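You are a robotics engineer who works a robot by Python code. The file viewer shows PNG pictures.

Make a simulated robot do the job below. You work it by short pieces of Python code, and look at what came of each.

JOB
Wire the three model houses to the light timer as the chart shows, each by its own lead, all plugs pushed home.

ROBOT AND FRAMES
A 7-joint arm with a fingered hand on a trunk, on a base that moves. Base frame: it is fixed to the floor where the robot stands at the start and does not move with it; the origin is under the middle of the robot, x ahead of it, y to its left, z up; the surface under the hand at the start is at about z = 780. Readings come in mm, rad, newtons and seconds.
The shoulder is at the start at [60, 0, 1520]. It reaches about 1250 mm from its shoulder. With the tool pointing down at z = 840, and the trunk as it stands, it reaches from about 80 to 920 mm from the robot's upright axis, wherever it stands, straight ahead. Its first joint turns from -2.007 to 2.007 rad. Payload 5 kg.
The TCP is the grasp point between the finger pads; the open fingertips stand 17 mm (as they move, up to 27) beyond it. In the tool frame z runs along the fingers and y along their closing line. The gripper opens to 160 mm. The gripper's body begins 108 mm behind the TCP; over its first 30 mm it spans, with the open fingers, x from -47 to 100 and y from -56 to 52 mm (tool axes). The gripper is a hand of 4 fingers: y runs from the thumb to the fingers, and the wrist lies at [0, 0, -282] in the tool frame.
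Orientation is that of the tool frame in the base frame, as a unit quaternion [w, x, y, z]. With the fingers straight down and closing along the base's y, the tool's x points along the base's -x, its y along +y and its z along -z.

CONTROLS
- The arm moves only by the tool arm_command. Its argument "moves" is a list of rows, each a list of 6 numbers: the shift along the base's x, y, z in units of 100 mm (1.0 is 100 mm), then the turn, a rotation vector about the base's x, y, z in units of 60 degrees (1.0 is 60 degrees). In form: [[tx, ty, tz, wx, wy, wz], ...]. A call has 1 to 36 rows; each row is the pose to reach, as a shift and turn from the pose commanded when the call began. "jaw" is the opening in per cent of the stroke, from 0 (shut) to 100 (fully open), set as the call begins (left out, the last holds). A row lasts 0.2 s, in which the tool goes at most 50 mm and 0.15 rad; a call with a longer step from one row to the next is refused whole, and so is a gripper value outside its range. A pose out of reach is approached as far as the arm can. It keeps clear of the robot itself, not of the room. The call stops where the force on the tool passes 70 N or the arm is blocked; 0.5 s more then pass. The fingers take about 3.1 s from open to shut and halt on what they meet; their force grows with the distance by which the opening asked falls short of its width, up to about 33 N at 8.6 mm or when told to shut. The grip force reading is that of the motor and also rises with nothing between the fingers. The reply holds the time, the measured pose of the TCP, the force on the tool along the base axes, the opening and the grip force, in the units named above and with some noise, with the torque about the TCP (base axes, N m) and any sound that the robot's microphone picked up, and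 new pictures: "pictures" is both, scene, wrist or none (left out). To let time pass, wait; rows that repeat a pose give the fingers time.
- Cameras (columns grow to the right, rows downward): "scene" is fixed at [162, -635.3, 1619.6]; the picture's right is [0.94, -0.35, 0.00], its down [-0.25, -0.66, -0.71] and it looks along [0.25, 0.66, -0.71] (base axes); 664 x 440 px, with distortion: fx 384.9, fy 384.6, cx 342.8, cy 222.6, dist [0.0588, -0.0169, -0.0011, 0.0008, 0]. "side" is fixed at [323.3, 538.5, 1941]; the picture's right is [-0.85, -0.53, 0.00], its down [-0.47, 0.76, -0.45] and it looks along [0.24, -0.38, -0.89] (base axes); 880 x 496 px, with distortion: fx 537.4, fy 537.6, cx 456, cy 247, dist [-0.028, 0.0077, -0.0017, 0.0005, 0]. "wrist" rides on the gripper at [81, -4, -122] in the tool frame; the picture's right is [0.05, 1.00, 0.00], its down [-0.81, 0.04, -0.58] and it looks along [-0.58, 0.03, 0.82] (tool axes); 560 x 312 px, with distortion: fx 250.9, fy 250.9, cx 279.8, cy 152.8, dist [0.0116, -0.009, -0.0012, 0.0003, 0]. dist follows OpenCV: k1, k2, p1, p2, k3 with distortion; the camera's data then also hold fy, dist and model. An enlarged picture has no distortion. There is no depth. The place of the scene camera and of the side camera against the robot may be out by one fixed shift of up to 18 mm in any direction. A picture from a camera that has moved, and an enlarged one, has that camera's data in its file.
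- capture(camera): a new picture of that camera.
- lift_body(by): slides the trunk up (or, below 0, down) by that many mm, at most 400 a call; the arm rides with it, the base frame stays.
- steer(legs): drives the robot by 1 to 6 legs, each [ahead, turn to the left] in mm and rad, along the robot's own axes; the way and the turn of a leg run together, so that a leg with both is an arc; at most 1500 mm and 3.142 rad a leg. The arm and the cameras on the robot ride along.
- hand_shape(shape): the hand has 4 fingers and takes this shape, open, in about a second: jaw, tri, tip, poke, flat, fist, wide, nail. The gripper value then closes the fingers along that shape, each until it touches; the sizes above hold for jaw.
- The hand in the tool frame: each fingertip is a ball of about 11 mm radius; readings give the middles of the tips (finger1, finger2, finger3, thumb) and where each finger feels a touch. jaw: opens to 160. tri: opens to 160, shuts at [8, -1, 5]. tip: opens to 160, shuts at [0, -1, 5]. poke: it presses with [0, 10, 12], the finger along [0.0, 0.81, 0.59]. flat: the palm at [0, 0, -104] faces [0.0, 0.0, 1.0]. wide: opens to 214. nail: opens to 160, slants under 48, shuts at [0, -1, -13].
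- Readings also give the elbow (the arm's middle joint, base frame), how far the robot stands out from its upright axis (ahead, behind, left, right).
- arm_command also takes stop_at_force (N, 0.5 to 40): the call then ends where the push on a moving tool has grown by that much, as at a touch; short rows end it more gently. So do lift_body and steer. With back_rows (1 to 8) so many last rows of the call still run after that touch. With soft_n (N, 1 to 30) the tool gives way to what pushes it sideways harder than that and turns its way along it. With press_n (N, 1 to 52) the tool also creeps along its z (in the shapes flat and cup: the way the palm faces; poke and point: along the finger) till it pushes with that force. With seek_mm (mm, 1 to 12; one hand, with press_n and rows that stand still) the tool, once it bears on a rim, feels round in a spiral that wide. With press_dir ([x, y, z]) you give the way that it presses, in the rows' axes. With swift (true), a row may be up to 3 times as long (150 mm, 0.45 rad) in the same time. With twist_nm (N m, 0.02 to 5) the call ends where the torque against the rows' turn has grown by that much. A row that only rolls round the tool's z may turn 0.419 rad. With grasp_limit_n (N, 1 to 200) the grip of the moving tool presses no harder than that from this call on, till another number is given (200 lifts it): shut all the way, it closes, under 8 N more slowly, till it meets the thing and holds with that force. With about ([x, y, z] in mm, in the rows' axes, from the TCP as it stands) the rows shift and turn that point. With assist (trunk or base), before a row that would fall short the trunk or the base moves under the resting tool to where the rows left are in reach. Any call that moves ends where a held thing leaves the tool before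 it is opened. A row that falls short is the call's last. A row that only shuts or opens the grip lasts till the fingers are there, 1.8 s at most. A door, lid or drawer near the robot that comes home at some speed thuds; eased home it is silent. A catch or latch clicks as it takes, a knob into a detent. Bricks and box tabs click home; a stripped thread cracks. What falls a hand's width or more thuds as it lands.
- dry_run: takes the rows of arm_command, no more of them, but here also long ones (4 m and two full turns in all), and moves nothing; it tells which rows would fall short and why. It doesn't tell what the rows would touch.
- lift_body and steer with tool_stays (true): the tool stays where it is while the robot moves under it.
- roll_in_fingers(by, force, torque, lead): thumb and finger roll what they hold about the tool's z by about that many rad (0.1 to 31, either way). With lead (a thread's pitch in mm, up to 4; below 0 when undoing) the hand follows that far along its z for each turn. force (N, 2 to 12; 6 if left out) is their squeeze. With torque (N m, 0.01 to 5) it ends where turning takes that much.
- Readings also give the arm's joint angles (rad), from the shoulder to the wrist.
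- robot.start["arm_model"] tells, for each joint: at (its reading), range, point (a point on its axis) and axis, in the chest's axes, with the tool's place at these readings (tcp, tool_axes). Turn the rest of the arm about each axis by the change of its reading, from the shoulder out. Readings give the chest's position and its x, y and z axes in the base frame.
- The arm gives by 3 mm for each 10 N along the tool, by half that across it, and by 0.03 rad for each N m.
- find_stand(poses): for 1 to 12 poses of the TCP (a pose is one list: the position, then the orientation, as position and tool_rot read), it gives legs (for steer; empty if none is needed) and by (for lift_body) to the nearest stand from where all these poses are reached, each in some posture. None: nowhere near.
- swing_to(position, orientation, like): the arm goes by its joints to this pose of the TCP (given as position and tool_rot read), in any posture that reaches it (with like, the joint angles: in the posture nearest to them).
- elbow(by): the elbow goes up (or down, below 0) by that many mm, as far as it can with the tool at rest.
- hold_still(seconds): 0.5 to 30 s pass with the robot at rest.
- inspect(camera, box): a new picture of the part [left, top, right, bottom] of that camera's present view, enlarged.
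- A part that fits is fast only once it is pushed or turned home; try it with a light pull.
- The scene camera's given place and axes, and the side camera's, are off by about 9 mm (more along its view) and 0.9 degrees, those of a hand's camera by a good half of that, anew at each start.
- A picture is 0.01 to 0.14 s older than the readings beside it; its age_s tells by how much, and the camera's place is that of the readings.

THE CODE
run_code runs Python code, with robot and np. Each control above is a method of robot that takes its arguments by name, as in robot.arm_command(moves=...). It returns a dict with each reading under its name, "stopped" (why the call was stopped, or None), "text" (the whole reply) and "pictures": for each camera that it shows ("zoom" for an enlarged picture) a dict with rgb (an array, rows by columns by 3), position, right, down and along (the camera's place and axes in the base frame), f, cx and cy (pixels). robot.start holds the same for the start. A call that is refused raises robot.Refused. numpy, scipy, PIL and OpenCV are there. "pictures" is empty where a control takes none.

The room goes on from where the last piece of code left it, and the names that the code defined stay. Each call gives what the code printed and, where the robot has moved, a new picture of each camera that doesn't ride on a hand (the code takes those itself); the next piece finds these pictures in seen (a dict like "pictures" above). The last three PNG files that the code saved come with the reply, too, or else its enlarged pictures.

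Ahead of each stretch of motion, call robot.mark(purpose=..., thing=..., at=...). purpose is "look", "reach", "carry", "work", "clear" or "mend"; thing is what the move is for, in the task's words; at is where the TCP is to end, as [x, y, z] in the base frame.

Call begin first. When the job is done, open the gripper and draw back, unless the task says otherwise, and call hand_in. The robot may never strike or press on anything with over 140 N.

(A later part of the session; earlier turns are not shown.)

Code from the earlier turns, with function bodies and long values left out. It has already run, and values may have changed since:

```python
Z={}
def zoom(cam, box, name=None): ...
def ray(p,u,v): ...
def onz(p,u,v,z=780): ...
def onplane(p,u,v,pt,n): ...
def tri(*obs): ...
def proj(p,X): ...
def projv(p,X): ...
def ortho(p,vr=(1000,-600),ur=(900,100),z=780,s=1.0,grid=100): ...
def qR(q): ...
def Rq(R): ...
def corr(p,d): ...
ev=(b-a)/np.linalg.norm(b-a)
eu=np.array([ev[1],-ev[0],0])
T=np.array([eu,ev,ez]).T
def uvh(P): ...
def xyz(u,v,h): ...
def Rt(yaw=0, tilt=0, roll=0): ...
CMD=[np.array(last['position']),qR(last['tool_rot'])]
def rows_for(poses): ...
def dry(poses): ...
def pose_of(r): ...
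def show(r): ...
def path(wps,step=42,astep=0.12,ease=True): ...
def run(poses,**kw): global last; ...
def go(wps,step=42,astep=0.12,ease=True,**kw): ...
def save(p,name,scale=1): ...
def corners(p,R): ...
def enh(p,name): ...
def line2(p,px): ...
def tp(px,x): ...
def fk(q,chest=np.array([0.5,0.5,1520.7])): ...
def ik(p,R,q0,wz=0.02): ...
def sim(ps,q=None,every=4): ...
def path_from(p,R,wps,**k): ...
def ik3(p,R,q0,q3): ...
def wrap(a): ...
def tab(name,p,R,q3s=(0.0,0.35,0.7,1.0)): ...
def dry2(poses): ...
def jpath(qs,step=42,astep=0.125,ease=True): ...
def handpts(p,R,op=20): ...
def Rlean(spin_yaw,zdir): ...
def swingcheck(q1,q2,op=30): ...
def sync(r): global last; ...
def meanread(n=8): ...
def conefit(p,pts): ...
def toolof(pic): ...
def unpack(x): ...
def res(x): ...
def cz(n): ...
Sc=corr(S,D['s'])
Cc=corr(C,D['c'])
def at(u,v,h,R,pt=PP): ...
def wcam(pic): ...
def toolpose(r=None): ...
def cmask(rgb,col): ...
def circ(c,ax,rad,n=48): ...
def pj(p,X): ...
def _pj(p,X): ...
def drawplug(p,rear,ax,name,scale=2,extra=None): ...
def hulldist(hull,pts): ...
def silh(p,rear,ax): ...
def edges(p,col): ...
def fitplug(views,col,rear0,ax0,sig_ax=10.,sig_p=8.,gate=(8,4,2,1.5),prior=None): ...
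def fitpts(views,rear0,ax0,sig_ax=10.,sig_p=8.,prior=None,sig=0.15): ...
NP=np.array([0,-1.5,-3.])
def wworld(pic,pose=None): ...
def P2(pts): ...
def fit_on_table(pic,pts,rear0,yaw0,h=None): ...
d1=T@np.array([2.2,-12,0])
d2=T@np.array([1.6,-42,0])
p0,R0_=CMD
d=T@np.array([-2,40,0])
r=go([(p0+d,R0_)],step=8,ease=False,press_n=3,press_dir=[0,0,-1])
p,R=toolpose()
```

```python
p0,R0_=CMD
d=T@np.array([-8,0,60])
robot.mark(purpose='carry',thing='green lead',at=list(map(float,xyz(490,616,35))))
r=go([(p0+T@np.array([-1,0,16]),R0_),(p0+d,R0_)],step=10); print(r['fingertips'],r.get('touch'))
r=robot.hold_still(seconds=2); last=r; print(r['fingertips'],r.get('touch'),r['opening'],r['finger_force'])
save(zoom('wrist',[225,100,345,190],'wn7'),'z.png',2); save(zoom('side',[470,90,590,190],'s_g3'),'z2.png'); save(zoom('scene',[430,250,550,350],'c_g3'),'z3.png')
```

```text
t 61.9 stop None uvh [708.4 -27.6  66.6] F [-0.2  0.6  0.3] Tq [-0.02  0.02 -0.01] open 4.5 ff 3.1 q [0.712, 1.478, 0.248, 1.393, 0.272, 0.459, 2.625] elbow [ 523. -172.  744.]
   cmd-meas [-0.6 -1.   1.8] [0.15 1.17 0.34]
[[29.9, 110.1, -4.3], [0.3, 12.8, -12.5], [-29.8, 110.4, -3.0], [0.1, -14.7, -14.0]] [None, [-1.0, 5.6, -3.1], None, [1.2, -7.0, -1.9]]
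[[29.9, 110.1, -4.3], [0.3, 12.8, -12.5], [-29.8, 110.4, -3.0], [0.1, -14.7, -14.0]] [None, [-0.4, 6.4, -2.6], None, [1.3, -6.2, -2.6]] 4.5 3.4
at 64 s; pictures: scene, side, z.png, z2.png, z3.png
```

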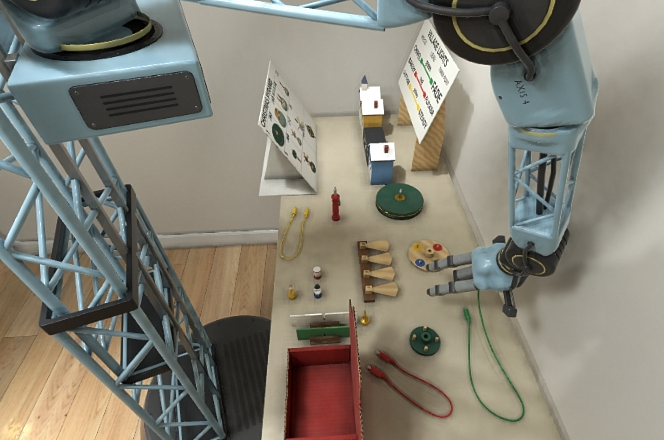

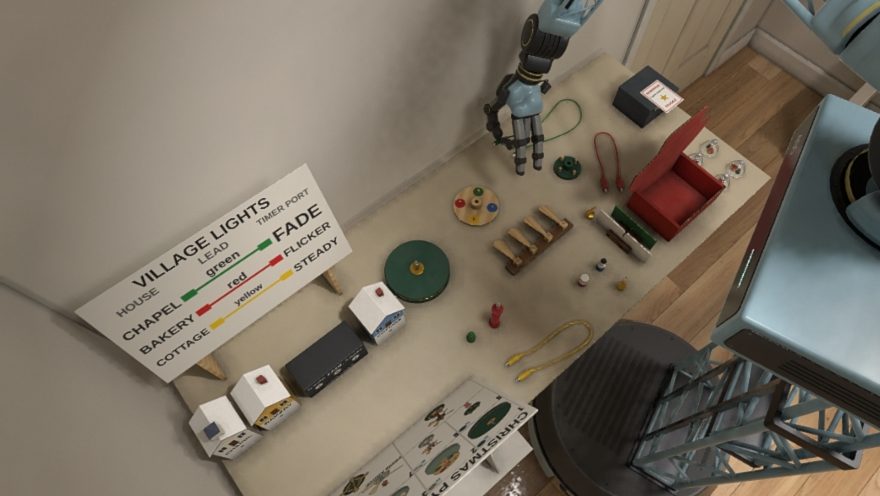

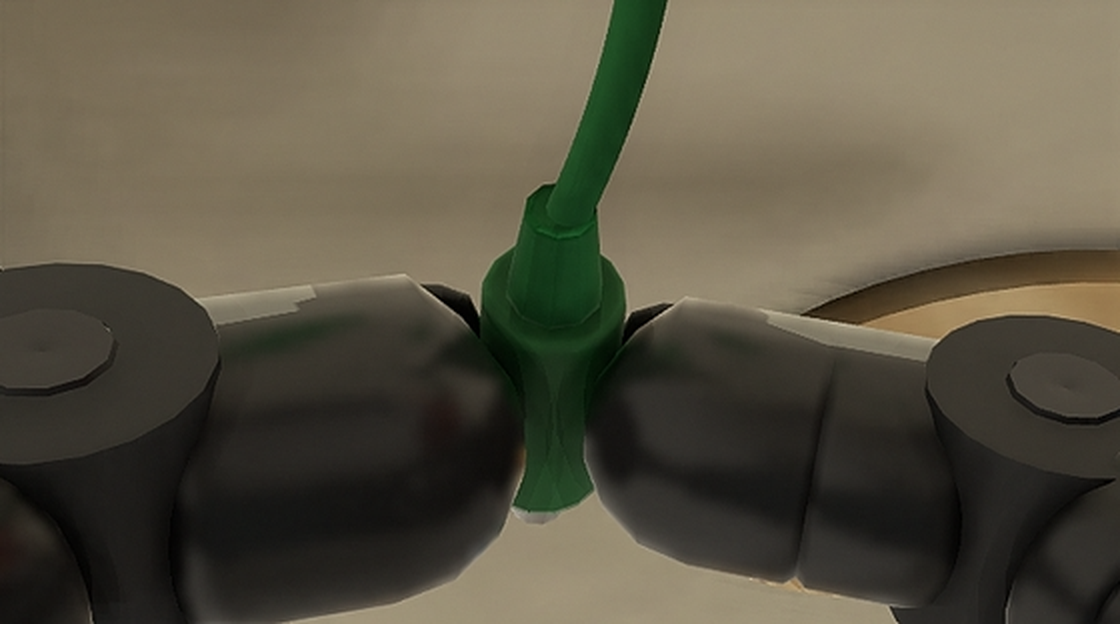

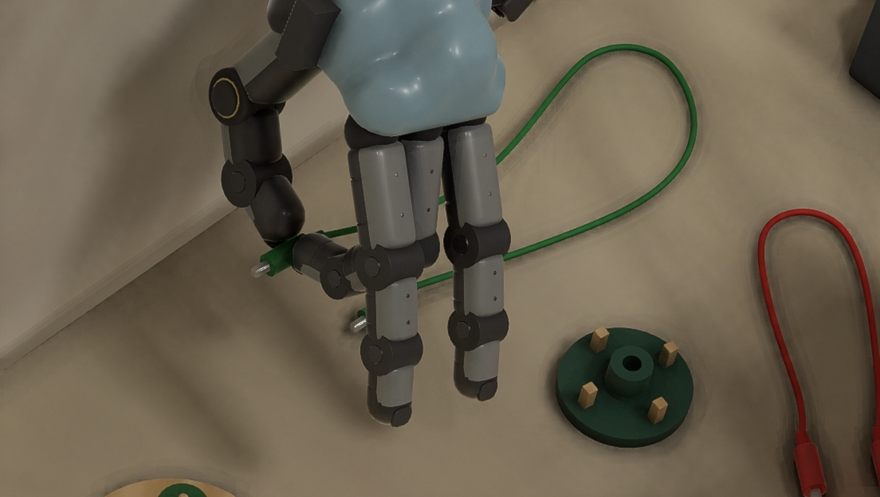

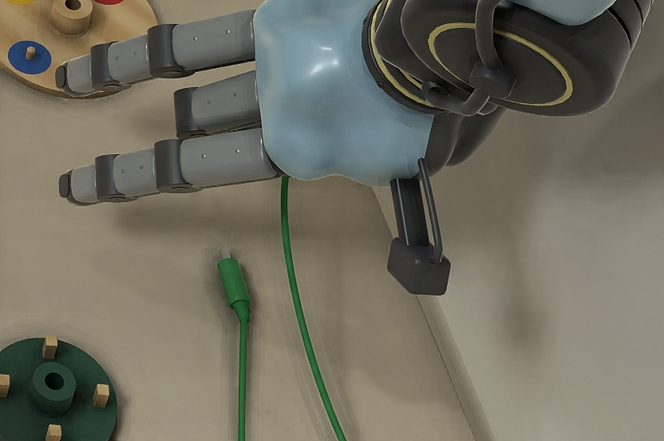

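```python
r=run([tuple(CMD)],jaw=0,grasp_limit_n=15); print(r['fingertips'],r.get('touch'),r['text'].split('\n')[-1])
save(zoom('wrist',[225,100,345,190],'wn8'),'z.png',2); save(zoom('side',[470,90,590,190],'s_g3'),'z2.png')
```

```text
t 64.6 stop None uvh [708.5 -27.6  66.5] F [ 0.   0.5 -0.7] Tq [-0.01  0.01  0.02] open 4.3 ff 6.4 q [0.712, 1.478, 0.248, 1.393, 0.272, 0.461, 2.625] elbow [ 523. -172.  744.]
   cmd-meas [-0.7 -1.   1.9] [0.05 1.1  0.32]
[[29.9, 99.4, 1.9], [0.3, 12.8, -12.5], [-30.0, 99.2, 2.3], [0.1, -14.7, -14.0]] [None, [-1.9, 5.9, -2.0], None, [1.3, -6.4, -2.1]] chest axes: [[1.0, 0.0, -0.0001], [0.0, 1.0, 0.0001], [0.0001, -0.0001, 1.0]]
at 65 s; pictures: scene, side, z.png, z2.png
```

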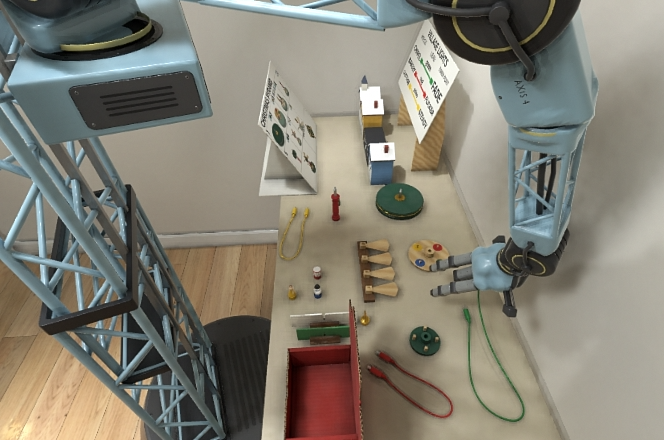

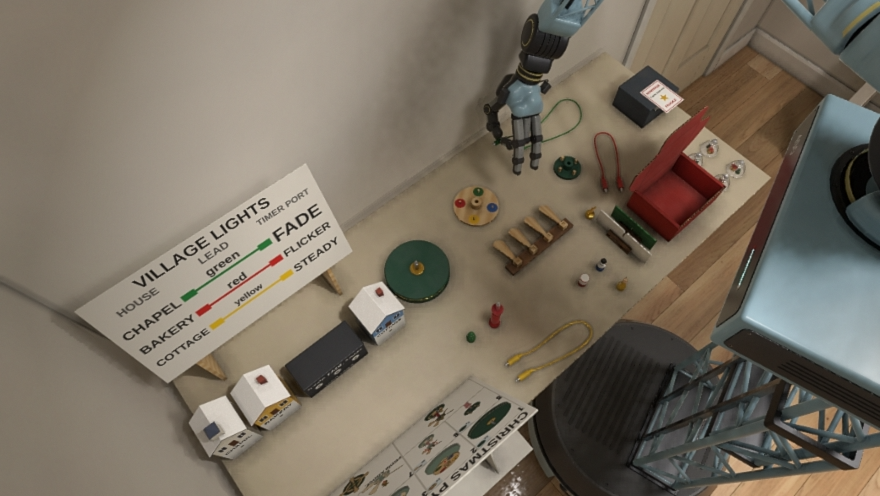

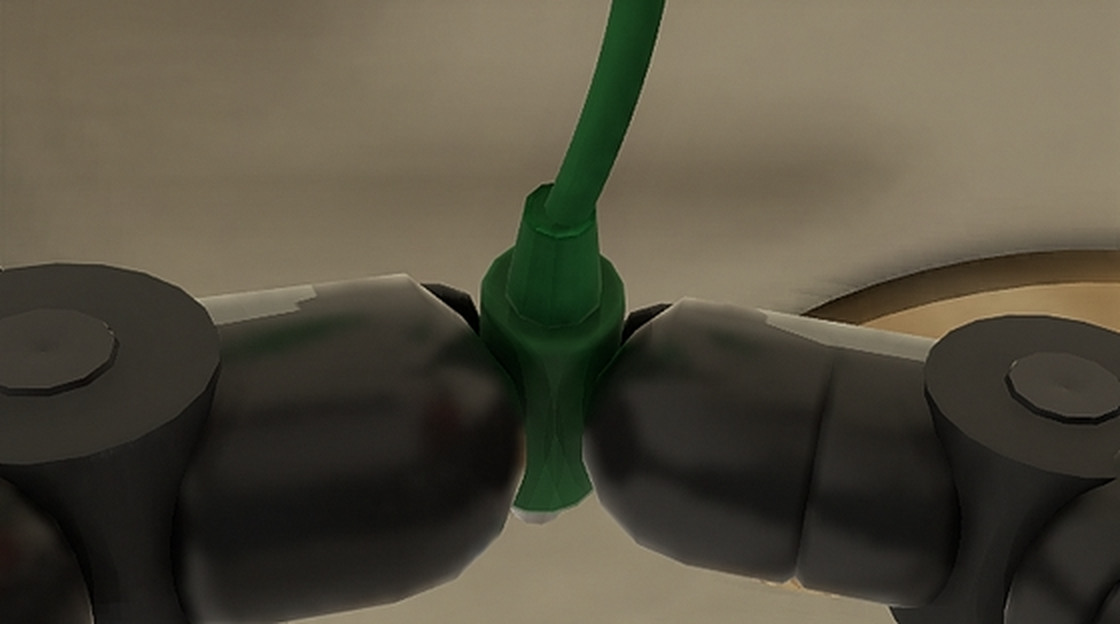

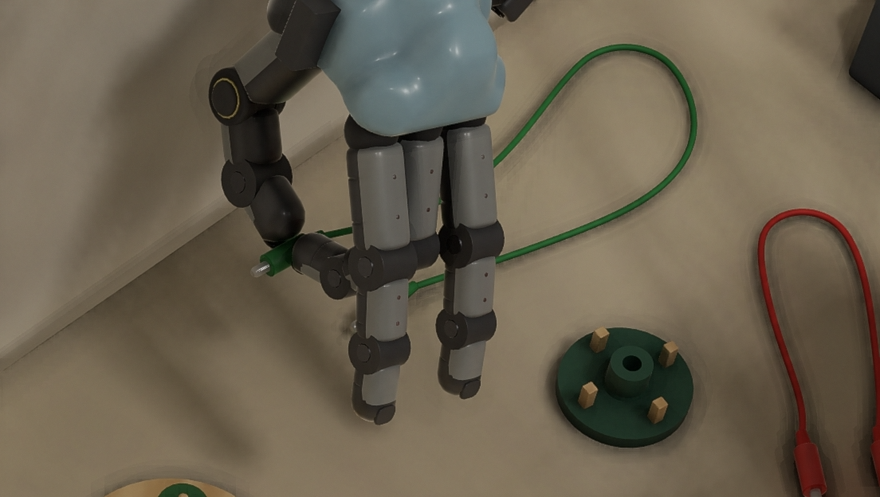

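```python
r=robot.hold_still(seconds=2); last=r; print(r['fingertips'],r.get('touch'),r['opening'],r['finger_force'])
save(zoom('wrist',[225,100,345,190],'wn8'),'z.png',2); save(zoom('side',[470,90,590,190],'s_g3'),'z2.png')
```

```text
[[29.9, 94.8, 4.8], [-0.2, 12.5, -10.7], [-30.4, 94.4, 4.7], [0.1, -14.7, -14.0]] [None, [-1.1, 6.5, -2.0], None, [1.0, -5.9, -2.1]] 3.7 6.7
at 67 s; pictures: scene, side, z.png, z2.png
```

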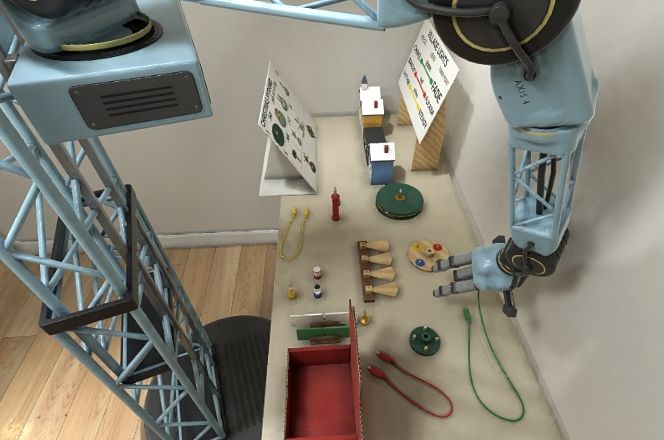

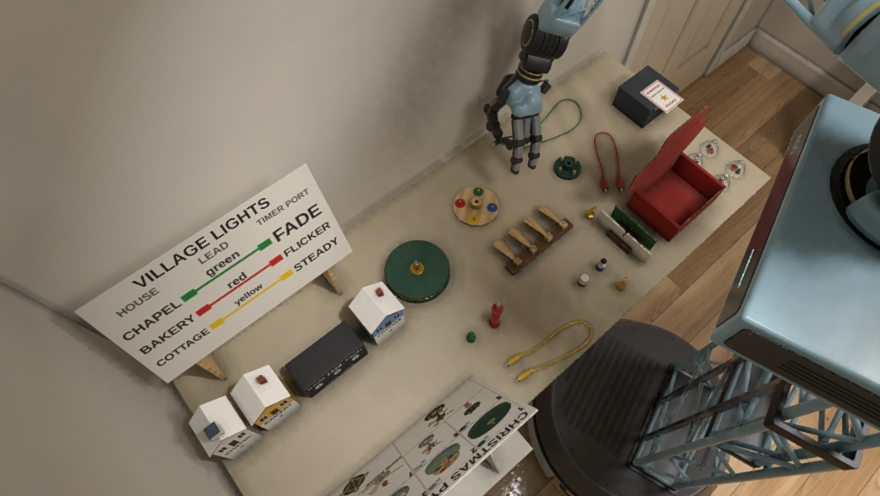

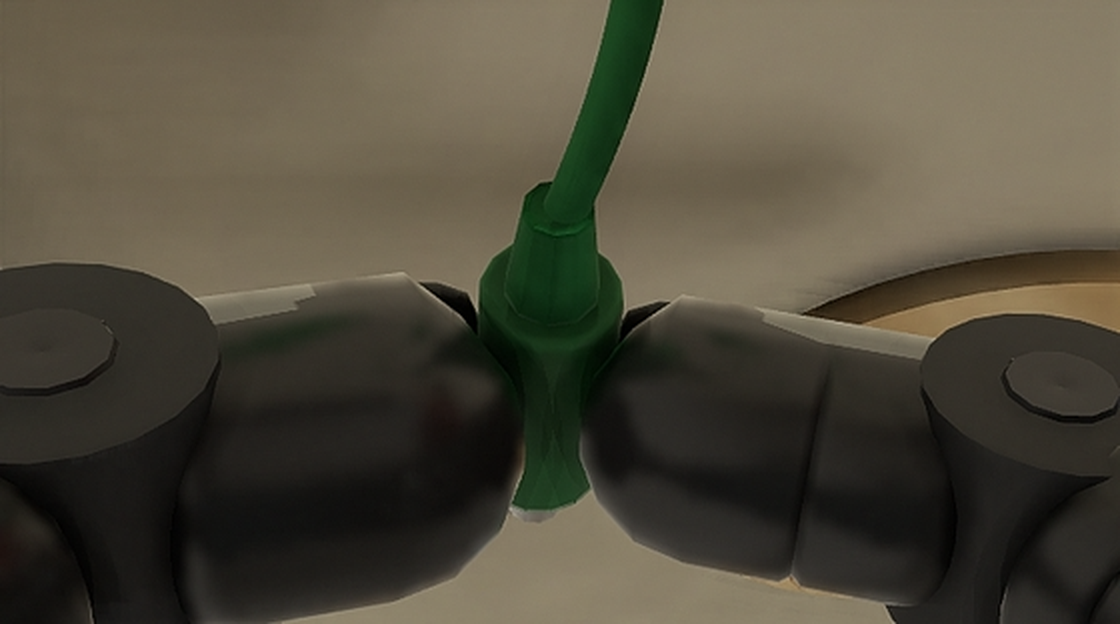

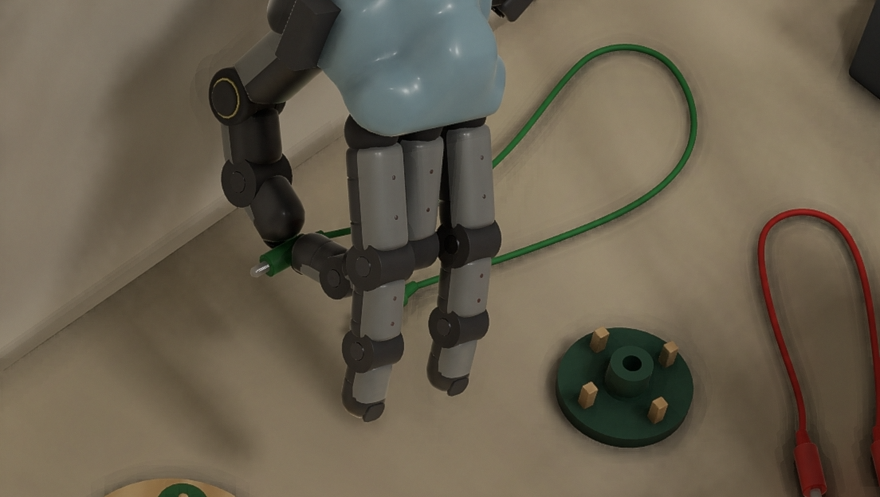

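```python
def handpts2(p,R):
    L=[(0,-28,-14),(0,24,-12),(42,125,-10),(-42,125,-10),(0,-84,-56),(0,75,-58),(100,15,-103),(100,-23,-103),(100,15,-141),(100,-23,-141),(50,-56,-125),(-47,-56,-125),(50,52,-125),(-47,52,-125)]
    P=[p+R@np.array(x) for x in L]; wr=p+R@np.array([0,0,-282]); P+=[wr+55*eu,wr-55*eu,wr+55*ev,wr-55*ev]
    return np.array([uvh(x) for x in P])
def chk(ps,every=4,q=None):
    q=np.array(last['joint angles']) if q is None else q
    for i,(p,R) in enumerate(ps):
        q,e=ik(p,R,q)
        if i%every==0 or i==len(ps)-1:
            H=handpts2(p,R); print(i,uvh(p).round(0),q.round(2),round(e,1),'u',H[:,0].min().round(0),H[:,0].max().round(0),'elb',uvh(fk(q)[2][3]).round(0))
    return q
w1=[(xyz(700,-40,300),Rt(86,23,2)),(xyz(670,-45,500),Rt(115,20,0)),(xyz(630,-30,640),Rt(160,15,0))]
w2=[(xyz(560,150,670),Rt(235,15,0)),(xyz(475,380,670),Rt(310,18,0)),(xyz(455,500,640),Rt(350,23,0))]
w3=[(xyz(410,520,400),Rt(360,23,5)),(xyz(400,600,220),Rt(360,23,15)),(xyz(440,616,70),Rt(360,23,30)),(xyz(490,616,35),Rt(360,23,33))]
ps=path(w1+w2+w3); print(len(ps)); q=chk(ps)
```

```text
62
0 [708. -30.  89.] [0.71 1.44 0.24 1.42 0.27 0.49 2.64] 0.0 u 580.0 794.0 elb [ 522. -169.  766.]
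4 [703. -39. 257.] [0.75 1.12 0.27 1.68 0.28 0.52 2.65] 0.0 u 575.0 787.0 elb [ 483. -176.  921.]
8 [684. -43. 423.] [0.76 0.84 0.29 1.77 0.17 0.74 2.55] 0.0 u 555.0 771.0 elb [ 420. -147. 1046.]
12 [657. -44. 558.] [0.78 0.63 0.37 1.78 0.01 1.   2.3 ] 0.0 u 536.0 766.0 elb [ 356. -117. 1121.]
16 [632. -33. 636.] [ 0.78  0.51  0.45  1.79 -0.13  1.14  2.01] 0.0 u 547.0 764.0 elb [ 313.  -91. 1159.]
20 [612.   7. 656.] [ 0.74  0.47  0.55  1.83 -0.25  1.19  1.73] 0.0 u 583.0 746.0 elb [ 300.  -71. 1171.]
24 [585.  81. 667.] [ 0.67  0.43  0.67  1.9  -0.35  1.19  1.49] 0.0 u 545.0 707.0 elb [ 289.  -42. 1183.]
28 [556. 160. 670.] [ 0.58  0.41  0.79  1.96 -0.46  1.17  1.29] 0.0 u 492.0 685.0 elb [ 283.  -15. 1189.]
32 [524. 242. 670.] [ 0.47  0.41  0.9   2.   -0.58  1.16  1.1 ] 0.0 u 441.0 652.0 elb [ 285.   14. 1189.]
36 [492. 330. 670.] [ 0.34  0.45  1.    2.01 -0.71  1.16  0.91] 0.0 u 402.0 621.0 elb [ 297.   45. 1181.]
40 [467. 417. 667.] [ 0.21  0.52  1.06  1.99 -0.87  1.16  0.7 ] 0.0 u 338.0 574.0 elb [ 317.   82. 1166.]
44 [456. 498. 642.] [ 0.08  0.61  1.07  1.98 -1.1   1.1   0.49] 0.0 u 294.0 515.0 elb [ 345.  122. 1140.]
48 [422. 512. 488.] [-0.06  0.8   0.91  2.12 -1.49  0.92  0.78] 0.0 u 256.0 464.0 elb [ 398.  183. 1071.]
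52 [403. 551. 329.] [-0.18  1.1   0.77  2.06 -1.94  0.9   1.11] 0.0 u 238.0 438.0 elb [450. 259. 940.]
56 [407. 604. 174.] [-0.21  1.44  0.7   1.87 -2.39  0.91  1.37] 0.0 u 242.0 441.0 elb [479. 287. 775.]
60 [477. 617.  41.] [-0.    1.81  0.77  1.59 -2.86  0.81  1.36] 0.5 u 312.0 512.0 elb [505. 190. 595.]
61 [490. 616.  35.] [ 0.06  1.86  0.83  1.56 -2.86  0.79  1.25] 0.8 u 325.0 525.0 elb [505. 163. 570.]
at 67 s; pictures: none, as the robot has not moved
```

```python
tab('fade nail',xyz(490,616,35),Rt(0,23,33),(-0.6,-0.3,0,0.35,0.7,1.2,1.6))
tab('fade tip flipped',xyz(480,616,35),Rt(180,-35,0),(0,0.35,0.7))
tab('chapel tip flipped',xyz(480,844,35),Rt(180,-35,-8),(0,0.35,0.7))
tab('bakery flipped',xyz(490,753,35),Rt(180,-25,30),(0,0.35,0.7))
tab('flicker flipped',xyz(490,662,35),Rt(180,-25,30),(0,0.35,0.7))
print(T.T@Rt(180,-35,-8)); print(T.T@Rt(180,-25,30))
```

```text
fade nail
   [-1.19  1.71 -0.6   1.56] A [ 2.98  0.69 -2.7 ] B [-0.16 -0.69  0.45] elbow [122. 504. 635.]
   [-0.92  1.59 -0.3   1.56] A [3.08 0.66 3.08] B [-0.06 -0.66 -0.06] elbow [238. 483. 693.]
   [-0.65  1.55  0.    1.56] A [-3.09  0.66  2.6 ] B [ 0.05 -0.66 -0.54] elbow [346. 427. 712.]
   [-0.34  1.6   0.35  1.56] A [-2.98  0.69  2.05] B [ 0.16 -0.69 -1.1 ] elbow [447. 328. 686.]
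   [-0.03  1.78  0.7   1.56] A [-2.92  0.77  1.48] B [ 0.22 -0.77 -1.66] elbow [503. 204. 607.]
   [0.34 2.27 1.2  1.56] A [-2.96  0.9   0.63] B [ 0.19 -0.9  -2.51] elbow [432.  43. 411.]
   [0.47 2.71 1.6  1.56] A [-3.06  0.97  0.03] B [ 0.08 -0.97 -3.11] elbow [272.  26. 290.]
fade tip flipped
   [-0.86  1.56 -0.    1.34] A [-1.62  0.55 -2.  ] B [ 1.52 -0.55  1.14] elbow [257. 476. 703.]
   [-0.6   1.61  0.35  1.34] A [-1.9   0.83 -2.08] B [ 1.25 -0.83  1.06] elbow [354. 418. 683.]
   [-0.36  1.75  0.7   1.34] A [-2.16  1.1  -2.24] B [ 0.98 -1.1   0.9 ] elbow [423. 339. 622.]
chapel tip flipped
   [-0.95  1.96  0.    0.28] A [-0.84  0.76 -2.83] B [ 2.3  -0.76  0.31] elbow [197. 443. 515.]
   [-0.9   1.96  0.35  0.28] A [-1.24  0.8  -2.79] B [ 1.91 -0.8   0.35] elbow [205. 439. 513.]
   [-0.85  1.99  0.7   0.28] A [-1.61  0.86 -2.78] B [ 1.53 -0.86  0.36] elbow [212. 434. 509.]
bakery flipped
  none
  none
  none
flicker flipped
   [-0.88  2.01  0.    0.18] A [-0.62  1.32  2.91] B [ 2.52 -1.32 -0.23] elbow [221. 420. 491.]
   [-0.85  2.02  0.35  0.18] A [-0.99  1.35  2.94] B [ 2.15 -1.35 -0.21] elbow [221. 420. 490.]
   [-0.82  2.03  0.7   0.18] A [-1.36  1.38  2.95] B [ 1.79 -1.38 -0.19] elbow [221. 419. 490.]
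[[ 0.82 -0.    0.57]
 [-0.08 -0.99  0.11]
 [ 0.57 -0.14 -0.81]]
[[ 0.91 -0.    0.42]
 [ 0.21 -0.87 -0.45]
 [ 0.37  0.5  -0.78]]
at 67 s; pictures: none, as the robot has not moved
```

```python
w1=[(xyz(700,-40,300),Rt(86,23,2)),(xyz(670,-45,500),Rt(115,20,0)),(xyz(630,-30,640),Rt(160,15,0))]
qa=None
for tl,rl in ((23,33),(15,33),(10,36)):
    w2=[(xyz(560,150,670),Rlean(235,(0,0,-1))),(xyz(475,380,670),Rlean(310,(0.1,0.25,-1))),(xyz(465,510,630),Rt(355,tl,rl))]
    w3=[(xyz(420,540,400),Rt(360,tl,rl)),(xyz(410,600,220),Rt(360,(tl+23)/2,33)),(xyz(440,616,70),Rt(360,23,33)),(xyz(490,616,35),Rt(360,23,33))]
    ps=path(w1+w2+w3); print(tl,rl,len(ps))
    q=np.array(last['joint angles'])
    for i,(p,R) in enumerate(ps):
        q,e=ik(p,R,q)
        if i>=38 and i%2==0: print('  ',i,uvh(p).round(0),q.round(2),round(e,1))
```

```text
23 33 63
   38 [480. 364. 670.] [ 0.73  0.37  1.22  2.17 -0.42  0.64  0.44] 0.0
   40 [470. 404. 669.] [ 0.64  0.36  1.21  2.19 -0.53  0.55  0.4 ] 0.0
   42 [468. 447. 660.] [ 0.44  0.32  1.06  2.23 -0.77  0.4   0.5 ] 0.0
   44 [468. 487. 646.] [ 0.14  0.3   0.8   2.26 -1.26  0.25  0.85] 0.0
   46 [462. 516. 619.] [ 0.2   0.45  0.93  2.3  -2.    0.41  1.37] 0.0
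   48 [443. 525. 538.] [ 0.16  0.68  0.94  2.33 -2.26  0.62  1.53] 0.0
   50 [427. 531. 456.] [ 0.1   0.9   0.88  2.33 -2.45  0.78  1.6 ] 0.0
   52 [418. 547. 375.] [ 0.03  1.09  0.81  2.27 -2.59  0.88  1.62] 0.0
   54 [411. 578. 297.] [-0.05  1.26  0.75  2.15 -2.66  0.93  1.63] 0.0
   56 [410. 600. 217.] [-0.1   1.41  0.7   2.01 -2.74  0.94  1.64] 0.0
   58 [420. 608. 134.] [-0.13  1.56  0.65  1.85 -2.83  0.92  1.65] 0.0
   60 [450. 617.  58.] [-0.07  1.74  0.71  1.66 -2.86  0.85  1.5 ] 0.6
   62 [490. 616.  35.] [ 0.06  1.86  0.83  1.56 -2.86  0.79  1.25] 0.8
15 33 63
   38 [481. 362. 670.] [ 0.73  0.36  1.22  2.17 -0.41  0.65  0.45] 0.0
   40 [470. 402. 669.] [ 0.67  0.38  1.23  2.19 -0.51  0.57  0.37] 0.0
   42 [468. 446. 661.] [ 0.53  0.37  1.14  2.21 -0.68  0.42  0.38] 0.0
   44 [468. 487. 646.] [ 0.32  0.36  0.95  2.23 -0.92  0.25  0.45] 0.0
   46 [462. 516. 617.] [-0.3   0.31  0.26  2.26 -0.96 -0.05  0.39] 0.0
   48 [443. 526. 537.] [-0.68  0.45 -0.12  2.29 -0.64 -0.28  0.1 ] 0.0
   50 [427. 532. 455.] [-0.78  0.63 -0.21  2.3  -0.49 -0.46 -0.01] 0.0
   52 [418. 548. 374.] [-0.84  0.83 -0.24  2.24 -0.38 -0.59 -0.06] 0.0
   54 [411. 579. 297.] [-0.92  1.01 -0.25  2.13 -0.24 -0.65 -0.08] 0.0
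   56 [410. 600. 216.] [-0.97  1.19 -0.25  2.   -0.13 -0.69 -0.09] 0.0
   58 [420. 608. 134.] [-0.98  1.37 -0.25  1.85 -0.04 -0.71 -0.11] 0.0
   60 [450. 617.  58.] [-0.97  1.53 -0.27  1.66  0.01 -0.69 -0.11] 0.0
   62 [490. 616.  35.] [-0.9   1.58 -0.27  1.56 -0.05 -0.66 -0.1 ] 0.0
10 36 63
   38 [480. 364. 670.] [ 0.73  0.37  1.22  2.17 -0.42  0.64  0.44] 0.0
   40 [470. 404. 669.] [ 0.68  0.39  1.24  2.19 -0.5   0.56  0.36] 0.0
   42 [468. 447. 661.] [ 0.58  0.41  1.18  2.21 -0.65  0.4   0.32] 0.0
   44 [468. 487. 646.] [ 0.44  0.42  1.05  2.23 -0.83  0.23  0.3 ] 0.0
   46 [462. 516. 619.] [ 0.14  0.39  0.71  2.25 -0.93 -0.02  0.25] 0.0
   48 [443. 525. 538.] [-0.27  0.47  0.27  2.29 -0.66 -0.24 -0.  ] 0.0
   50 [427. 532. 456.] [-0.43  0.63  0.11  2.29 -0.51 -0.42 -0.15] 0.0
   52 [418. 547. 374.] [-0.54  0.81  0.04  2.23 -0.4  -0.55 -0.24] 0.0
   54 [411. 578. 297.] [-0.67  0.98 -0.02  2.13 -0.23 -0.61 -0.3 ] 0.0
   56 [410. 600. 217.] [-0.77  1.16 -0.06  2.   -0.1  -0.65 -0.33] 0.0
   58 [420. 608. 134.] [-0.81  1.34 -0.09  1.85  0.   -0.7  -0.35] 0.0
   60 [450. 617.  58.] [-0.82  1.5  -0.11  1.66  0.07 -0.69 -0.36] 0.0
   62 [490. 616.  35.] [-0.76  1.55 -0.12  1.56  0.01 -0.65 -0.35] 0.0
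at 67 s; pictures: none, as the robot has not moved
```

```python
robot.mark(purpose='carry',thing='green lead',at=list(map(float,xyz(490,616,35))))
r=go(w1,step=38); print(r['fingertips'],r.get('touch'))
save(zoom('wrist',[225,100,345,190],'wn9'),'z.png',2)
```

```text
t 71.0 stop None uvh [630.6 -28.2 637.9] F [ 0.6 -0.   0. ] Tq [ 0.04 -0.05 -0.03] open 2.2 ff 6.8 q [0.81, 0.511, 0.506, 1.792, -0.147, 1.154, 1.97] elbow [ 310.  -97. 1158.]
   cmd-meas [-0.6 -1.8  2.1] [-1.48  0.33  0.21]
[[29.9, 93.3, 4.7], [-0.2, 12.5, -10.7], [-29.4, 94.6, 5.1], [-0.6, -14.6, -12.9]] [None, [-0.7, 6.1, -1.8], None, [-0.2, -6.4, -0.8]]
at 71 s; pictures: scene, side, z.png
```

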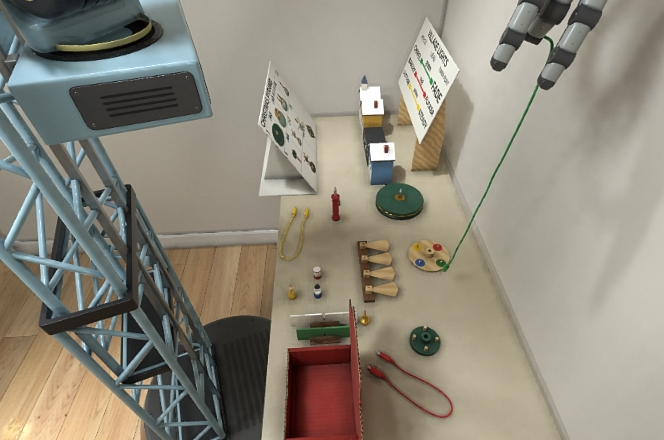

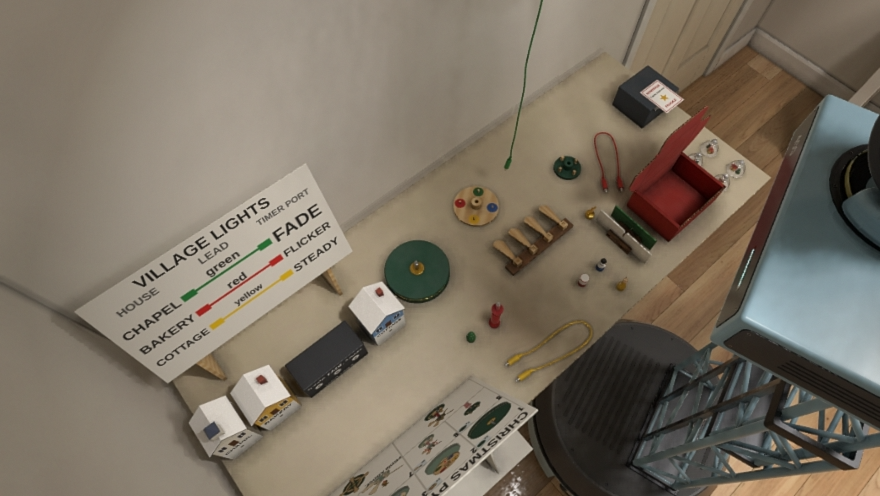

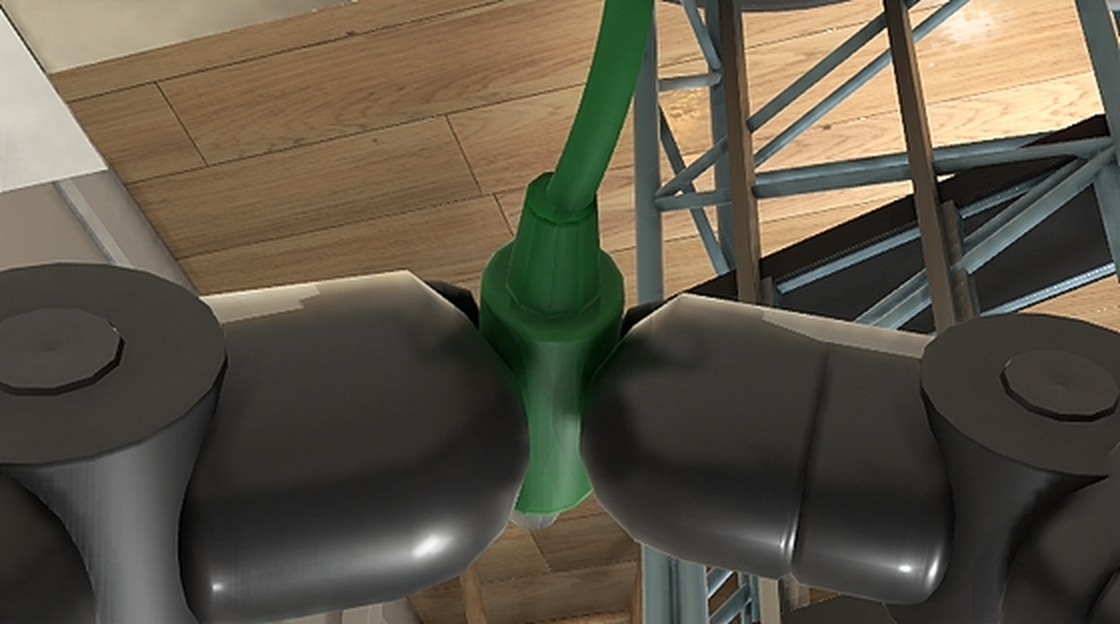

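```python
Bp,e=tri((Cc,444,271),(Sc,506,169)); print('B',uvh(Bp),e)
HB=uvh(pose_of(last)[0])[2]-uvh(Bp)[2]; print('hang',HB)
w2=[(xyz(570,130,680),Rlean(230,(0,0,-1))),(xyz(480,350,680),Rlean(305,(0.05,0.25,-1))),(xyz(480,490,650),Rt(350,10,30))]
ps=path(w2,step=30); print(len(ps)); q=chk(ps)
```

```text
B [640.32  15.37  62.79] [0.6780915464784261, 0.6780915464784053]
hang 575.1141163549266
30
0 [628. -23. 643.] [ 0.8   0.5   0.51  1.81 -0.18  1.14  1.95] 0.0 u 555.0 760.0 elb [ 306.  -92. 1163.]
4 [607.  33. 664.] [ 0.81  0.41  0.64  1.91 -0.24  1.07  1.64] 0.0 u 571.0 729.0 elb [ 270.  -69. 1187.]
8 [583.  96. 678.] [ 0.82  0.32  0.78  2.01 -0.27  0.97  1.33] 0.0 u 518.0 692.0 elb [ 235.  -48. 1206.]
12 [555. 166. 680.] [ 0.86  0.27  0.94  2.1  -0.26  0.85  1.  ] 0.0 u 478.0 685.0 elb [ 210.  -35. 1216.]
16 [520. 246. 680.] [ 0.89  0.27  1.13  2.16 -0.25  0.76  0.68] 0.0 u 433.0 645.0 elb [ 206.  -34. 1218.]
20 [488. 327. 680.] [ 0.86  0.36  1.27  2.17 -0.32  0.7   0.42] 0.0 u 408.0 617.0 elb [ 237.  -45. 1206.]
24 [472. 406. 673.] [ 0.71  0.39  1.27  2.2  -0.53  0.53  0.29] 0.0 u 357.0 577.0 elb [ 258.  -24. 1199.]
28 [479. 483. 652.] [ 0.43  0.41  1.05  2.2  -0.87  0.28  0.27] 0.0 u 344.0 540.0 elb [ 278.   29. 1192.]
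29 [480. 490. 650.] [ 0.39  0.41  1.01  2.2  -0.91  0.26  0.27] 0.0 u 345.0 536.0 elb [ 279.   35. 1192.]
at 71 s; pictures: none, as the robot has not moved
```

```python
r=run(ps); print(r['fingertips'],r.get('touch'))
save(zoom('wrist',[225,100,345,190],'wn9'),'z.png',2)
save(zoom('scene',[290,110,420,220],'c_b'),'z2.png'); save(zoom('side',[290,290,450,420],'s_b'),'z3.png')
```

```text
t 81.5 stop None uvh [480.2 489.  649.8] F [-0.4 -0.8 -0.5] Tq [ 0.02  0.03 -0.01] open 2.0 ff 6.9 q [0.393, 0.414, 1.028, 2.194, -0.932, 0.295, 0.305] elbow [ 279.   33. 1189.]
   cmd-meas [-0.2  1.   0.2] [ 0.92 -0.31  0.45]
[[29.9, 93.3, 4.7], [-0.2, 12.5, -10.7], [-29.4, 94.6, 5.1], [-0.6, -14.6, -12.9]] [None, [0.3, 5.5, -2.2], None, [-0.5, -6.4, -1.1]]
at 83 s; pictures: scene, side, z.png, z2.png, z3.png
```

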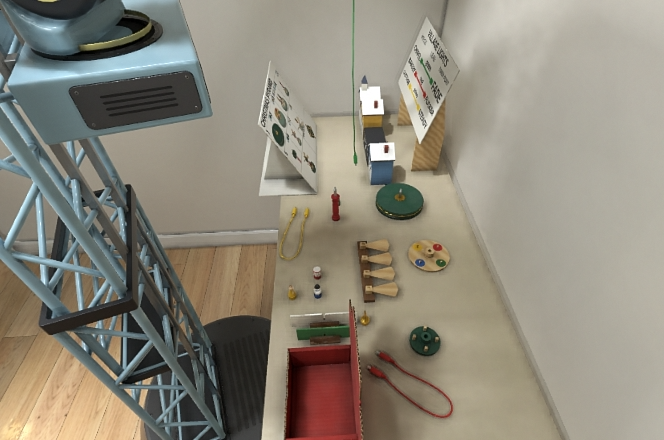

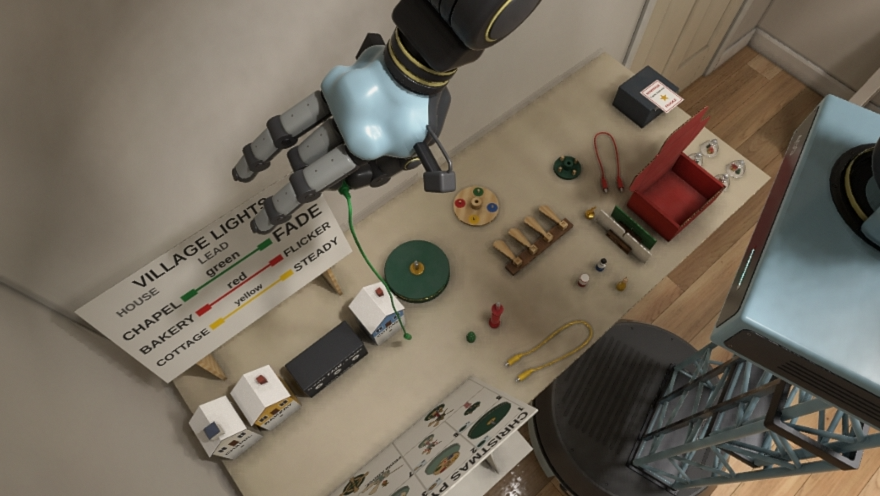

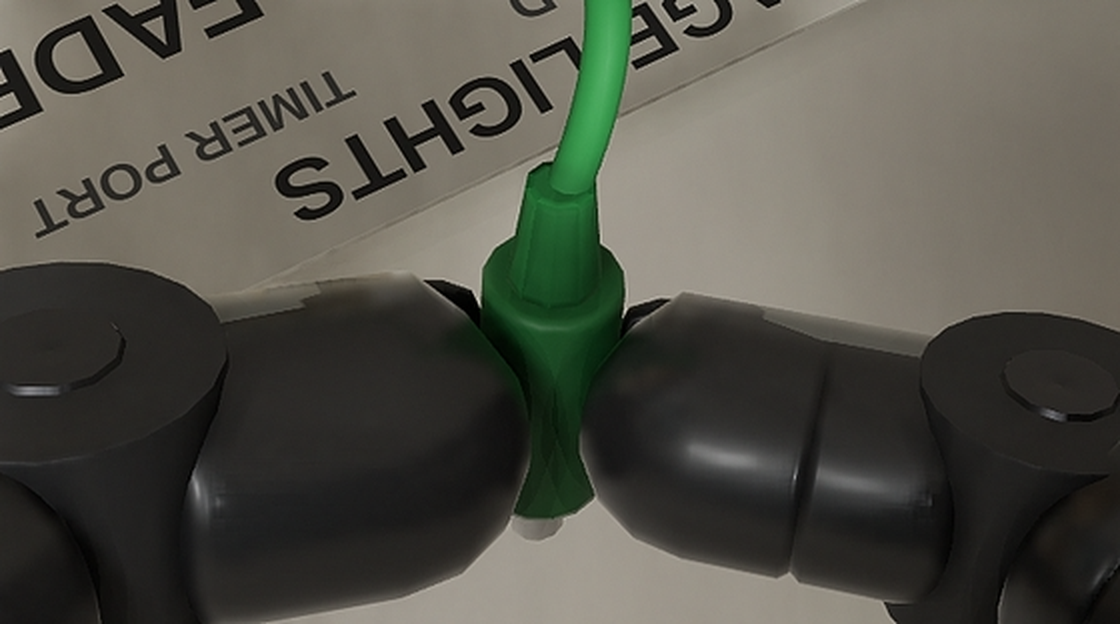

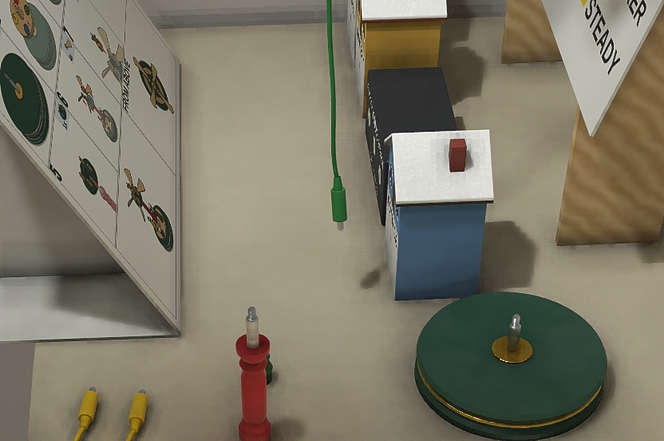

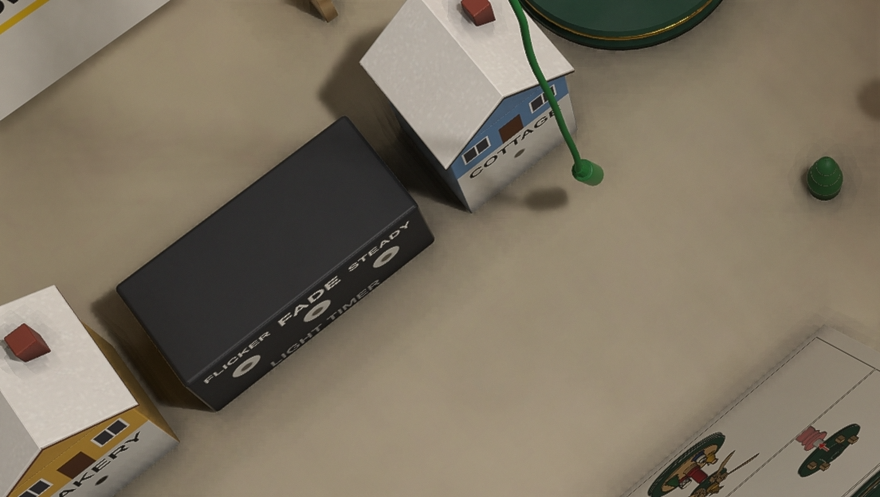

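```python
Bp,e=tri((cz('c_b'),340,229),(cz('s_b'),594,177)); print('B',uvh(Bp),e)
w=wcam(Z['wn9'])
AX=lambda th: np.array([-np.cos(np.radians(th)),0,np.sin(np.radians(th))])
E=P2([(482,280),(624,277),(497,247),(606,248),(548,517),(520,513),(578,510),(593,497)])
rear,ax,e=fitpts([(w,E)],np.array([0,-0.3,-1.7])-8*AX(20),AX(20),sig_ax=15,prior=lambda r,a:np.array([(r[2]+a[2]*(-r[0]/a[0])+1.7)/0.5]))
print(rear,ax,np.degrees(np.arcsin(ax[2])),np.degrees(np.arcsin(ax[1])),e); drawplug(w,rear,ax,'z.png')
for tl,rl in ((10,36),(6,36),(14,36),(10,40)):
    w3=[(xyz(495,478,585),Rt(358,tl,rl)),(xyz(415,485,505),Rt(360,tl,rl)),(xyz(375,580,380),Rt(360,tl+3,35)),(xyz(385,670,230),Rt(360,16,33)),(xyz(440,616,75),Rt(360,16,33))]
    ps=path(w3,step=36); print(tl,rl,len(ps))
    q=np.array(last['joint angles'])
    for i,(p,R) in enumerate(ps):
        q,e=ik(p,R,q)
        if i<6 or i%6==0 or i==len(ps)-1: print('  ',i,uvh(p).round(0),q.round(2),round(e,1))
```

```text
B [463.62 456.71  62.01] [0.07231016635410355, 0.0723101663542232]
[10.18 -0.6  -5.15] [-0.94  0.02  0.33] 19.455790495279626 1.215115690878764 [1.7 1.  0.5 0.1 0.1 0.2 0.5 0.3 0.3 0.  0.1 0.1 0.1 0.3]
10 36 21
   0 [487. 486. 634.] [ 0.39  0.44  0.98  2.22 -0.99  0.2   0.29] 0.0
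   1 [494. 479. 600.] [ 0.31  0.46  0.81  2.25 -1.05  0.02  0.25] 0.0
   2 [486. 478. 566.] [ 0.14  0.47  0.58  2.28 -0.96 -0.14  0.12] 0.0
   3 [458. 477. 544.] [-0.03  0.46  0.42  2.33 -0.8  -0.23  0.  ] 0.0
   4 [429. 479. 523.] [-0.17  0.47  0.31  2.38 -0.66 -0.31 -0.1 ] 0.0
   5 [412. 490. 495.] [-0.29  0.52  0.22  2.39 -0.54 -0.39 -0.19] 0.0
   6 [402. 510. 467.] [-0.41  0.59  0.15  2.37 -0.42 -0.44 -0.26] 0.0
   12 [373. 640. 300.] [-0.78  0.99  0.01  2.05 -0.04 -0.54 -0.37] 0.0
   18 [426. 637. 105.] [-0.73  1.39 -0.01  1.73 -0.08 -0.61 -0.37] 0.0
   20 [440. 616.  75.] [-0.69  1.44 -0.02  1.7  -0.12 -0.64 -0.37] 0.0
6 36 21
   0 [487. 486. 634.] [ 0.43  0.46  1.02  2.21 -0.97  0.22  0.26] 0.0
   1 [494. 479. 600.] [ 0.48  0.57  1.01  2.22 -1.04  0.14  0.17] 0.0
   2 [487. 478. 567.] [ 0.41  0.6   0.9   2.24 -1.08  0.03  0.14] 0.0
   3 [459. 477. 545.] [ 0.22  0.53  0.68  2.3  -0.96 -0.12  0.08] 0.0
   4 [430. 479. 524.] [ 0.04  0.51  0.51  2.35 -0.82 -0.22 -0.02] 0.0
   5 [412. 490. 496.] [-0.12  0.55  0.38  2.36 -0.68 -0.31 -0.13] 0.0
   6 [402. 509. 467.] [-0.26  0.6   0.28  2.34 -0.55 -0.37 -0.21] 0.0
   12 [373. 640. 300.] [-0.74  0.99  0.04  2.05 -0.09 -0.52 -0.36] 0.0
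   18 [426. 637. 105.] [-0.73  1.39 -0.02  1.73 -0.08 -0.61 -0.37] 0.0
   20 [440. 616.  75.] [-0.69  1.44 -0.02  1.7  -0.12 -0.64 -0.37] 0.0
14 36 21
   0 [487. 486. 634.] [ 0.35  0.41  0.93  2.22 -1.01  0.18  0.33] 0.0
   1 [494. 479. 600.] [ 0.07  0.38  0.54  2.27 -0.91 -0.08  0.18] 0.0
   2 [486. 478. 566.] [-0.11  0.41  0.33  2.31 -0.75 -0.23 -0.  ] 0.0
   3 [458. 477. 544.] [-0.24  0.43  0.22  2.36 -0.62 -0.31 -0.11] 0.0
   4 [429. 479. 523.] [-0.35  0.45  0.15  2.41 -0.5  -0.38 -0.19] 0.0
   5 [412. 490. 495.] [-0.44  0.51  0.1   2.42 -0.4  -0.45 -0.26] 0.0
   6 [402. 510. 467.] [-0.54  0.58  0.05  2.39 -0.29 -0.5  -0.31] 0.0
   12 [373. 640. 300.] [-0.82  0.99 -0.01  2.06  0.02 -0.56 -0.38] 0.0
   18 [426. 637. 105.] [-0.73  1.39 -0.01  1.73 -0.08 -0.61 -0.38] 0.0
   20 [440. 616.  75.] [-0.69  1.44 -0.01  1.7  -0.12 -0.64 -0.38] 0.0
10 40 21
   0 [487. 486. 634.] [ 0.39  0.43  0.96  2.22 -0.99  0.17  0.3 ] 0.0
   1 [494. 479. 600.] [ 0.27  0.44  0.73  2.27 -0.98 -0.08  0.19] 0.0
   2 [488. 478. 568.] [ 0.15  0.48  0.57  2.3  -0.89 -0.23  0.04] 0.0
   3 [460. 477. 545.] [ 0.02  0.48  0.45  2.35 -0.75 -0.32 -0.08] 0.0
   4 [431. 479. 524.] [-0.09  0.49  0.37  2.4  -0.62 -0.39 -0.18] 0.0
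   5 [412. 489. 496.] [-0.2   0.55  0.3   2.41 -0.51 -0.46 -0.27] 0.0
   6 [402. 509. 468.] [-0.31  0.61  0.23  2.39 -0.39 -0.49 -0.33] 0.0
   12 [373. 639. 300.] [-0.73  0.99  0.07  2.06  0.01 -0.54 -0.46] 0.0
   18 [426. 637. 105.] [-0.68  1.39  0.04  1.73 -0.05 -0.6  -0.46] 0.0
   20 [440. 616.  75.] [-0.64  1.44  0.04  1.7  -0.09 -0.63 -0.46] 0.0
at 83 s; pictures: z.png
```

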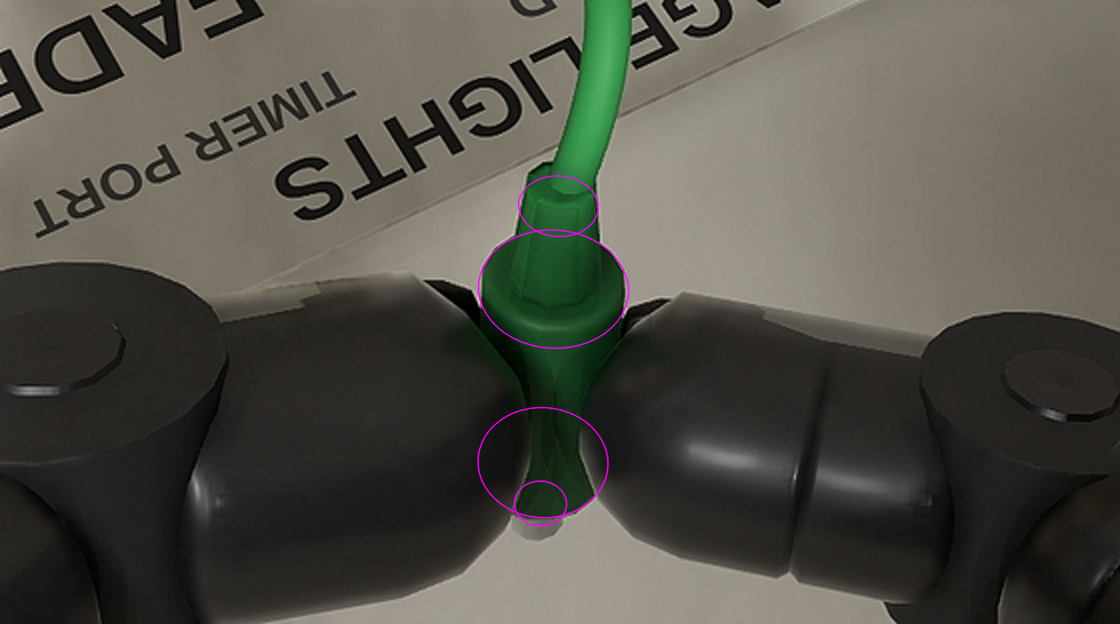

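```python
w3=[(xyz(492,480,590),Rt(358,10,38)),(xyz(412,483,510),Rt(360,10,38)),(xyz(375,570,385),Rt(360,13,35))]
r=go(w3,step=30)
if r['joint angles'][5]<0 and abs(r['joint angles'][4])<1.3:
    Rf=Rt(0,16,32)
    r=go([(xyz(388,670,230),Rf),(xyz(432,618,72),Rf)],step=36,pictures='wrist'); Z['wf0']=r['pictures']['wrist']; save(Z['wf0'],'w.png',2)
print(r['fingertips'],r.get('touch'))
save(zoom('wrist',[200,40,360,200],'wf1'),'z.png',2); save(zoom('scene',[290,90,420,220],'c_b'),'z2.png')
```

```text
t 89.6 stop None uvh [375.5 568.7 385.1] F [ 0.3 -0.   0. ] Tq [ 0.02  0.01 -0.02] open 1.8 ff 6.7 q [-0.658, 0.775, 0.052, 2.26, -0.129, -0.518, -0.372] elbow [ 271.  330. 1068.]
   cmd-meas [-0.5  1.3 -0.1] [ 1.24 -0.14  0.65]
t 92.6 stop None uvh [433.5 617.8  69.4] F [-0.3  0.   0.1] Tq [ 0.01  0.03 -0.03] open 1.4 ff 7.0 q [-0.724, 1.442, -0.024, 1.689, -0.052, -0.592, -0.401] elbow [315. 444. 763.]
   cmd-meas [-1.5  0.2  2.6] [1.22 0.06 0.61]
[[29.4, 93.9, 5.0], [-0.2, 12.5, -10.7], [-29.4, 94.6, 5.1], [-0.6, -14.6, -12.9]] [None, [-1.2, 6.2, -0.7], None, [-1.0, -6.4, -0.5]]
at 93 s; pictures: scene, side, w.png, z.png, z2.png
```

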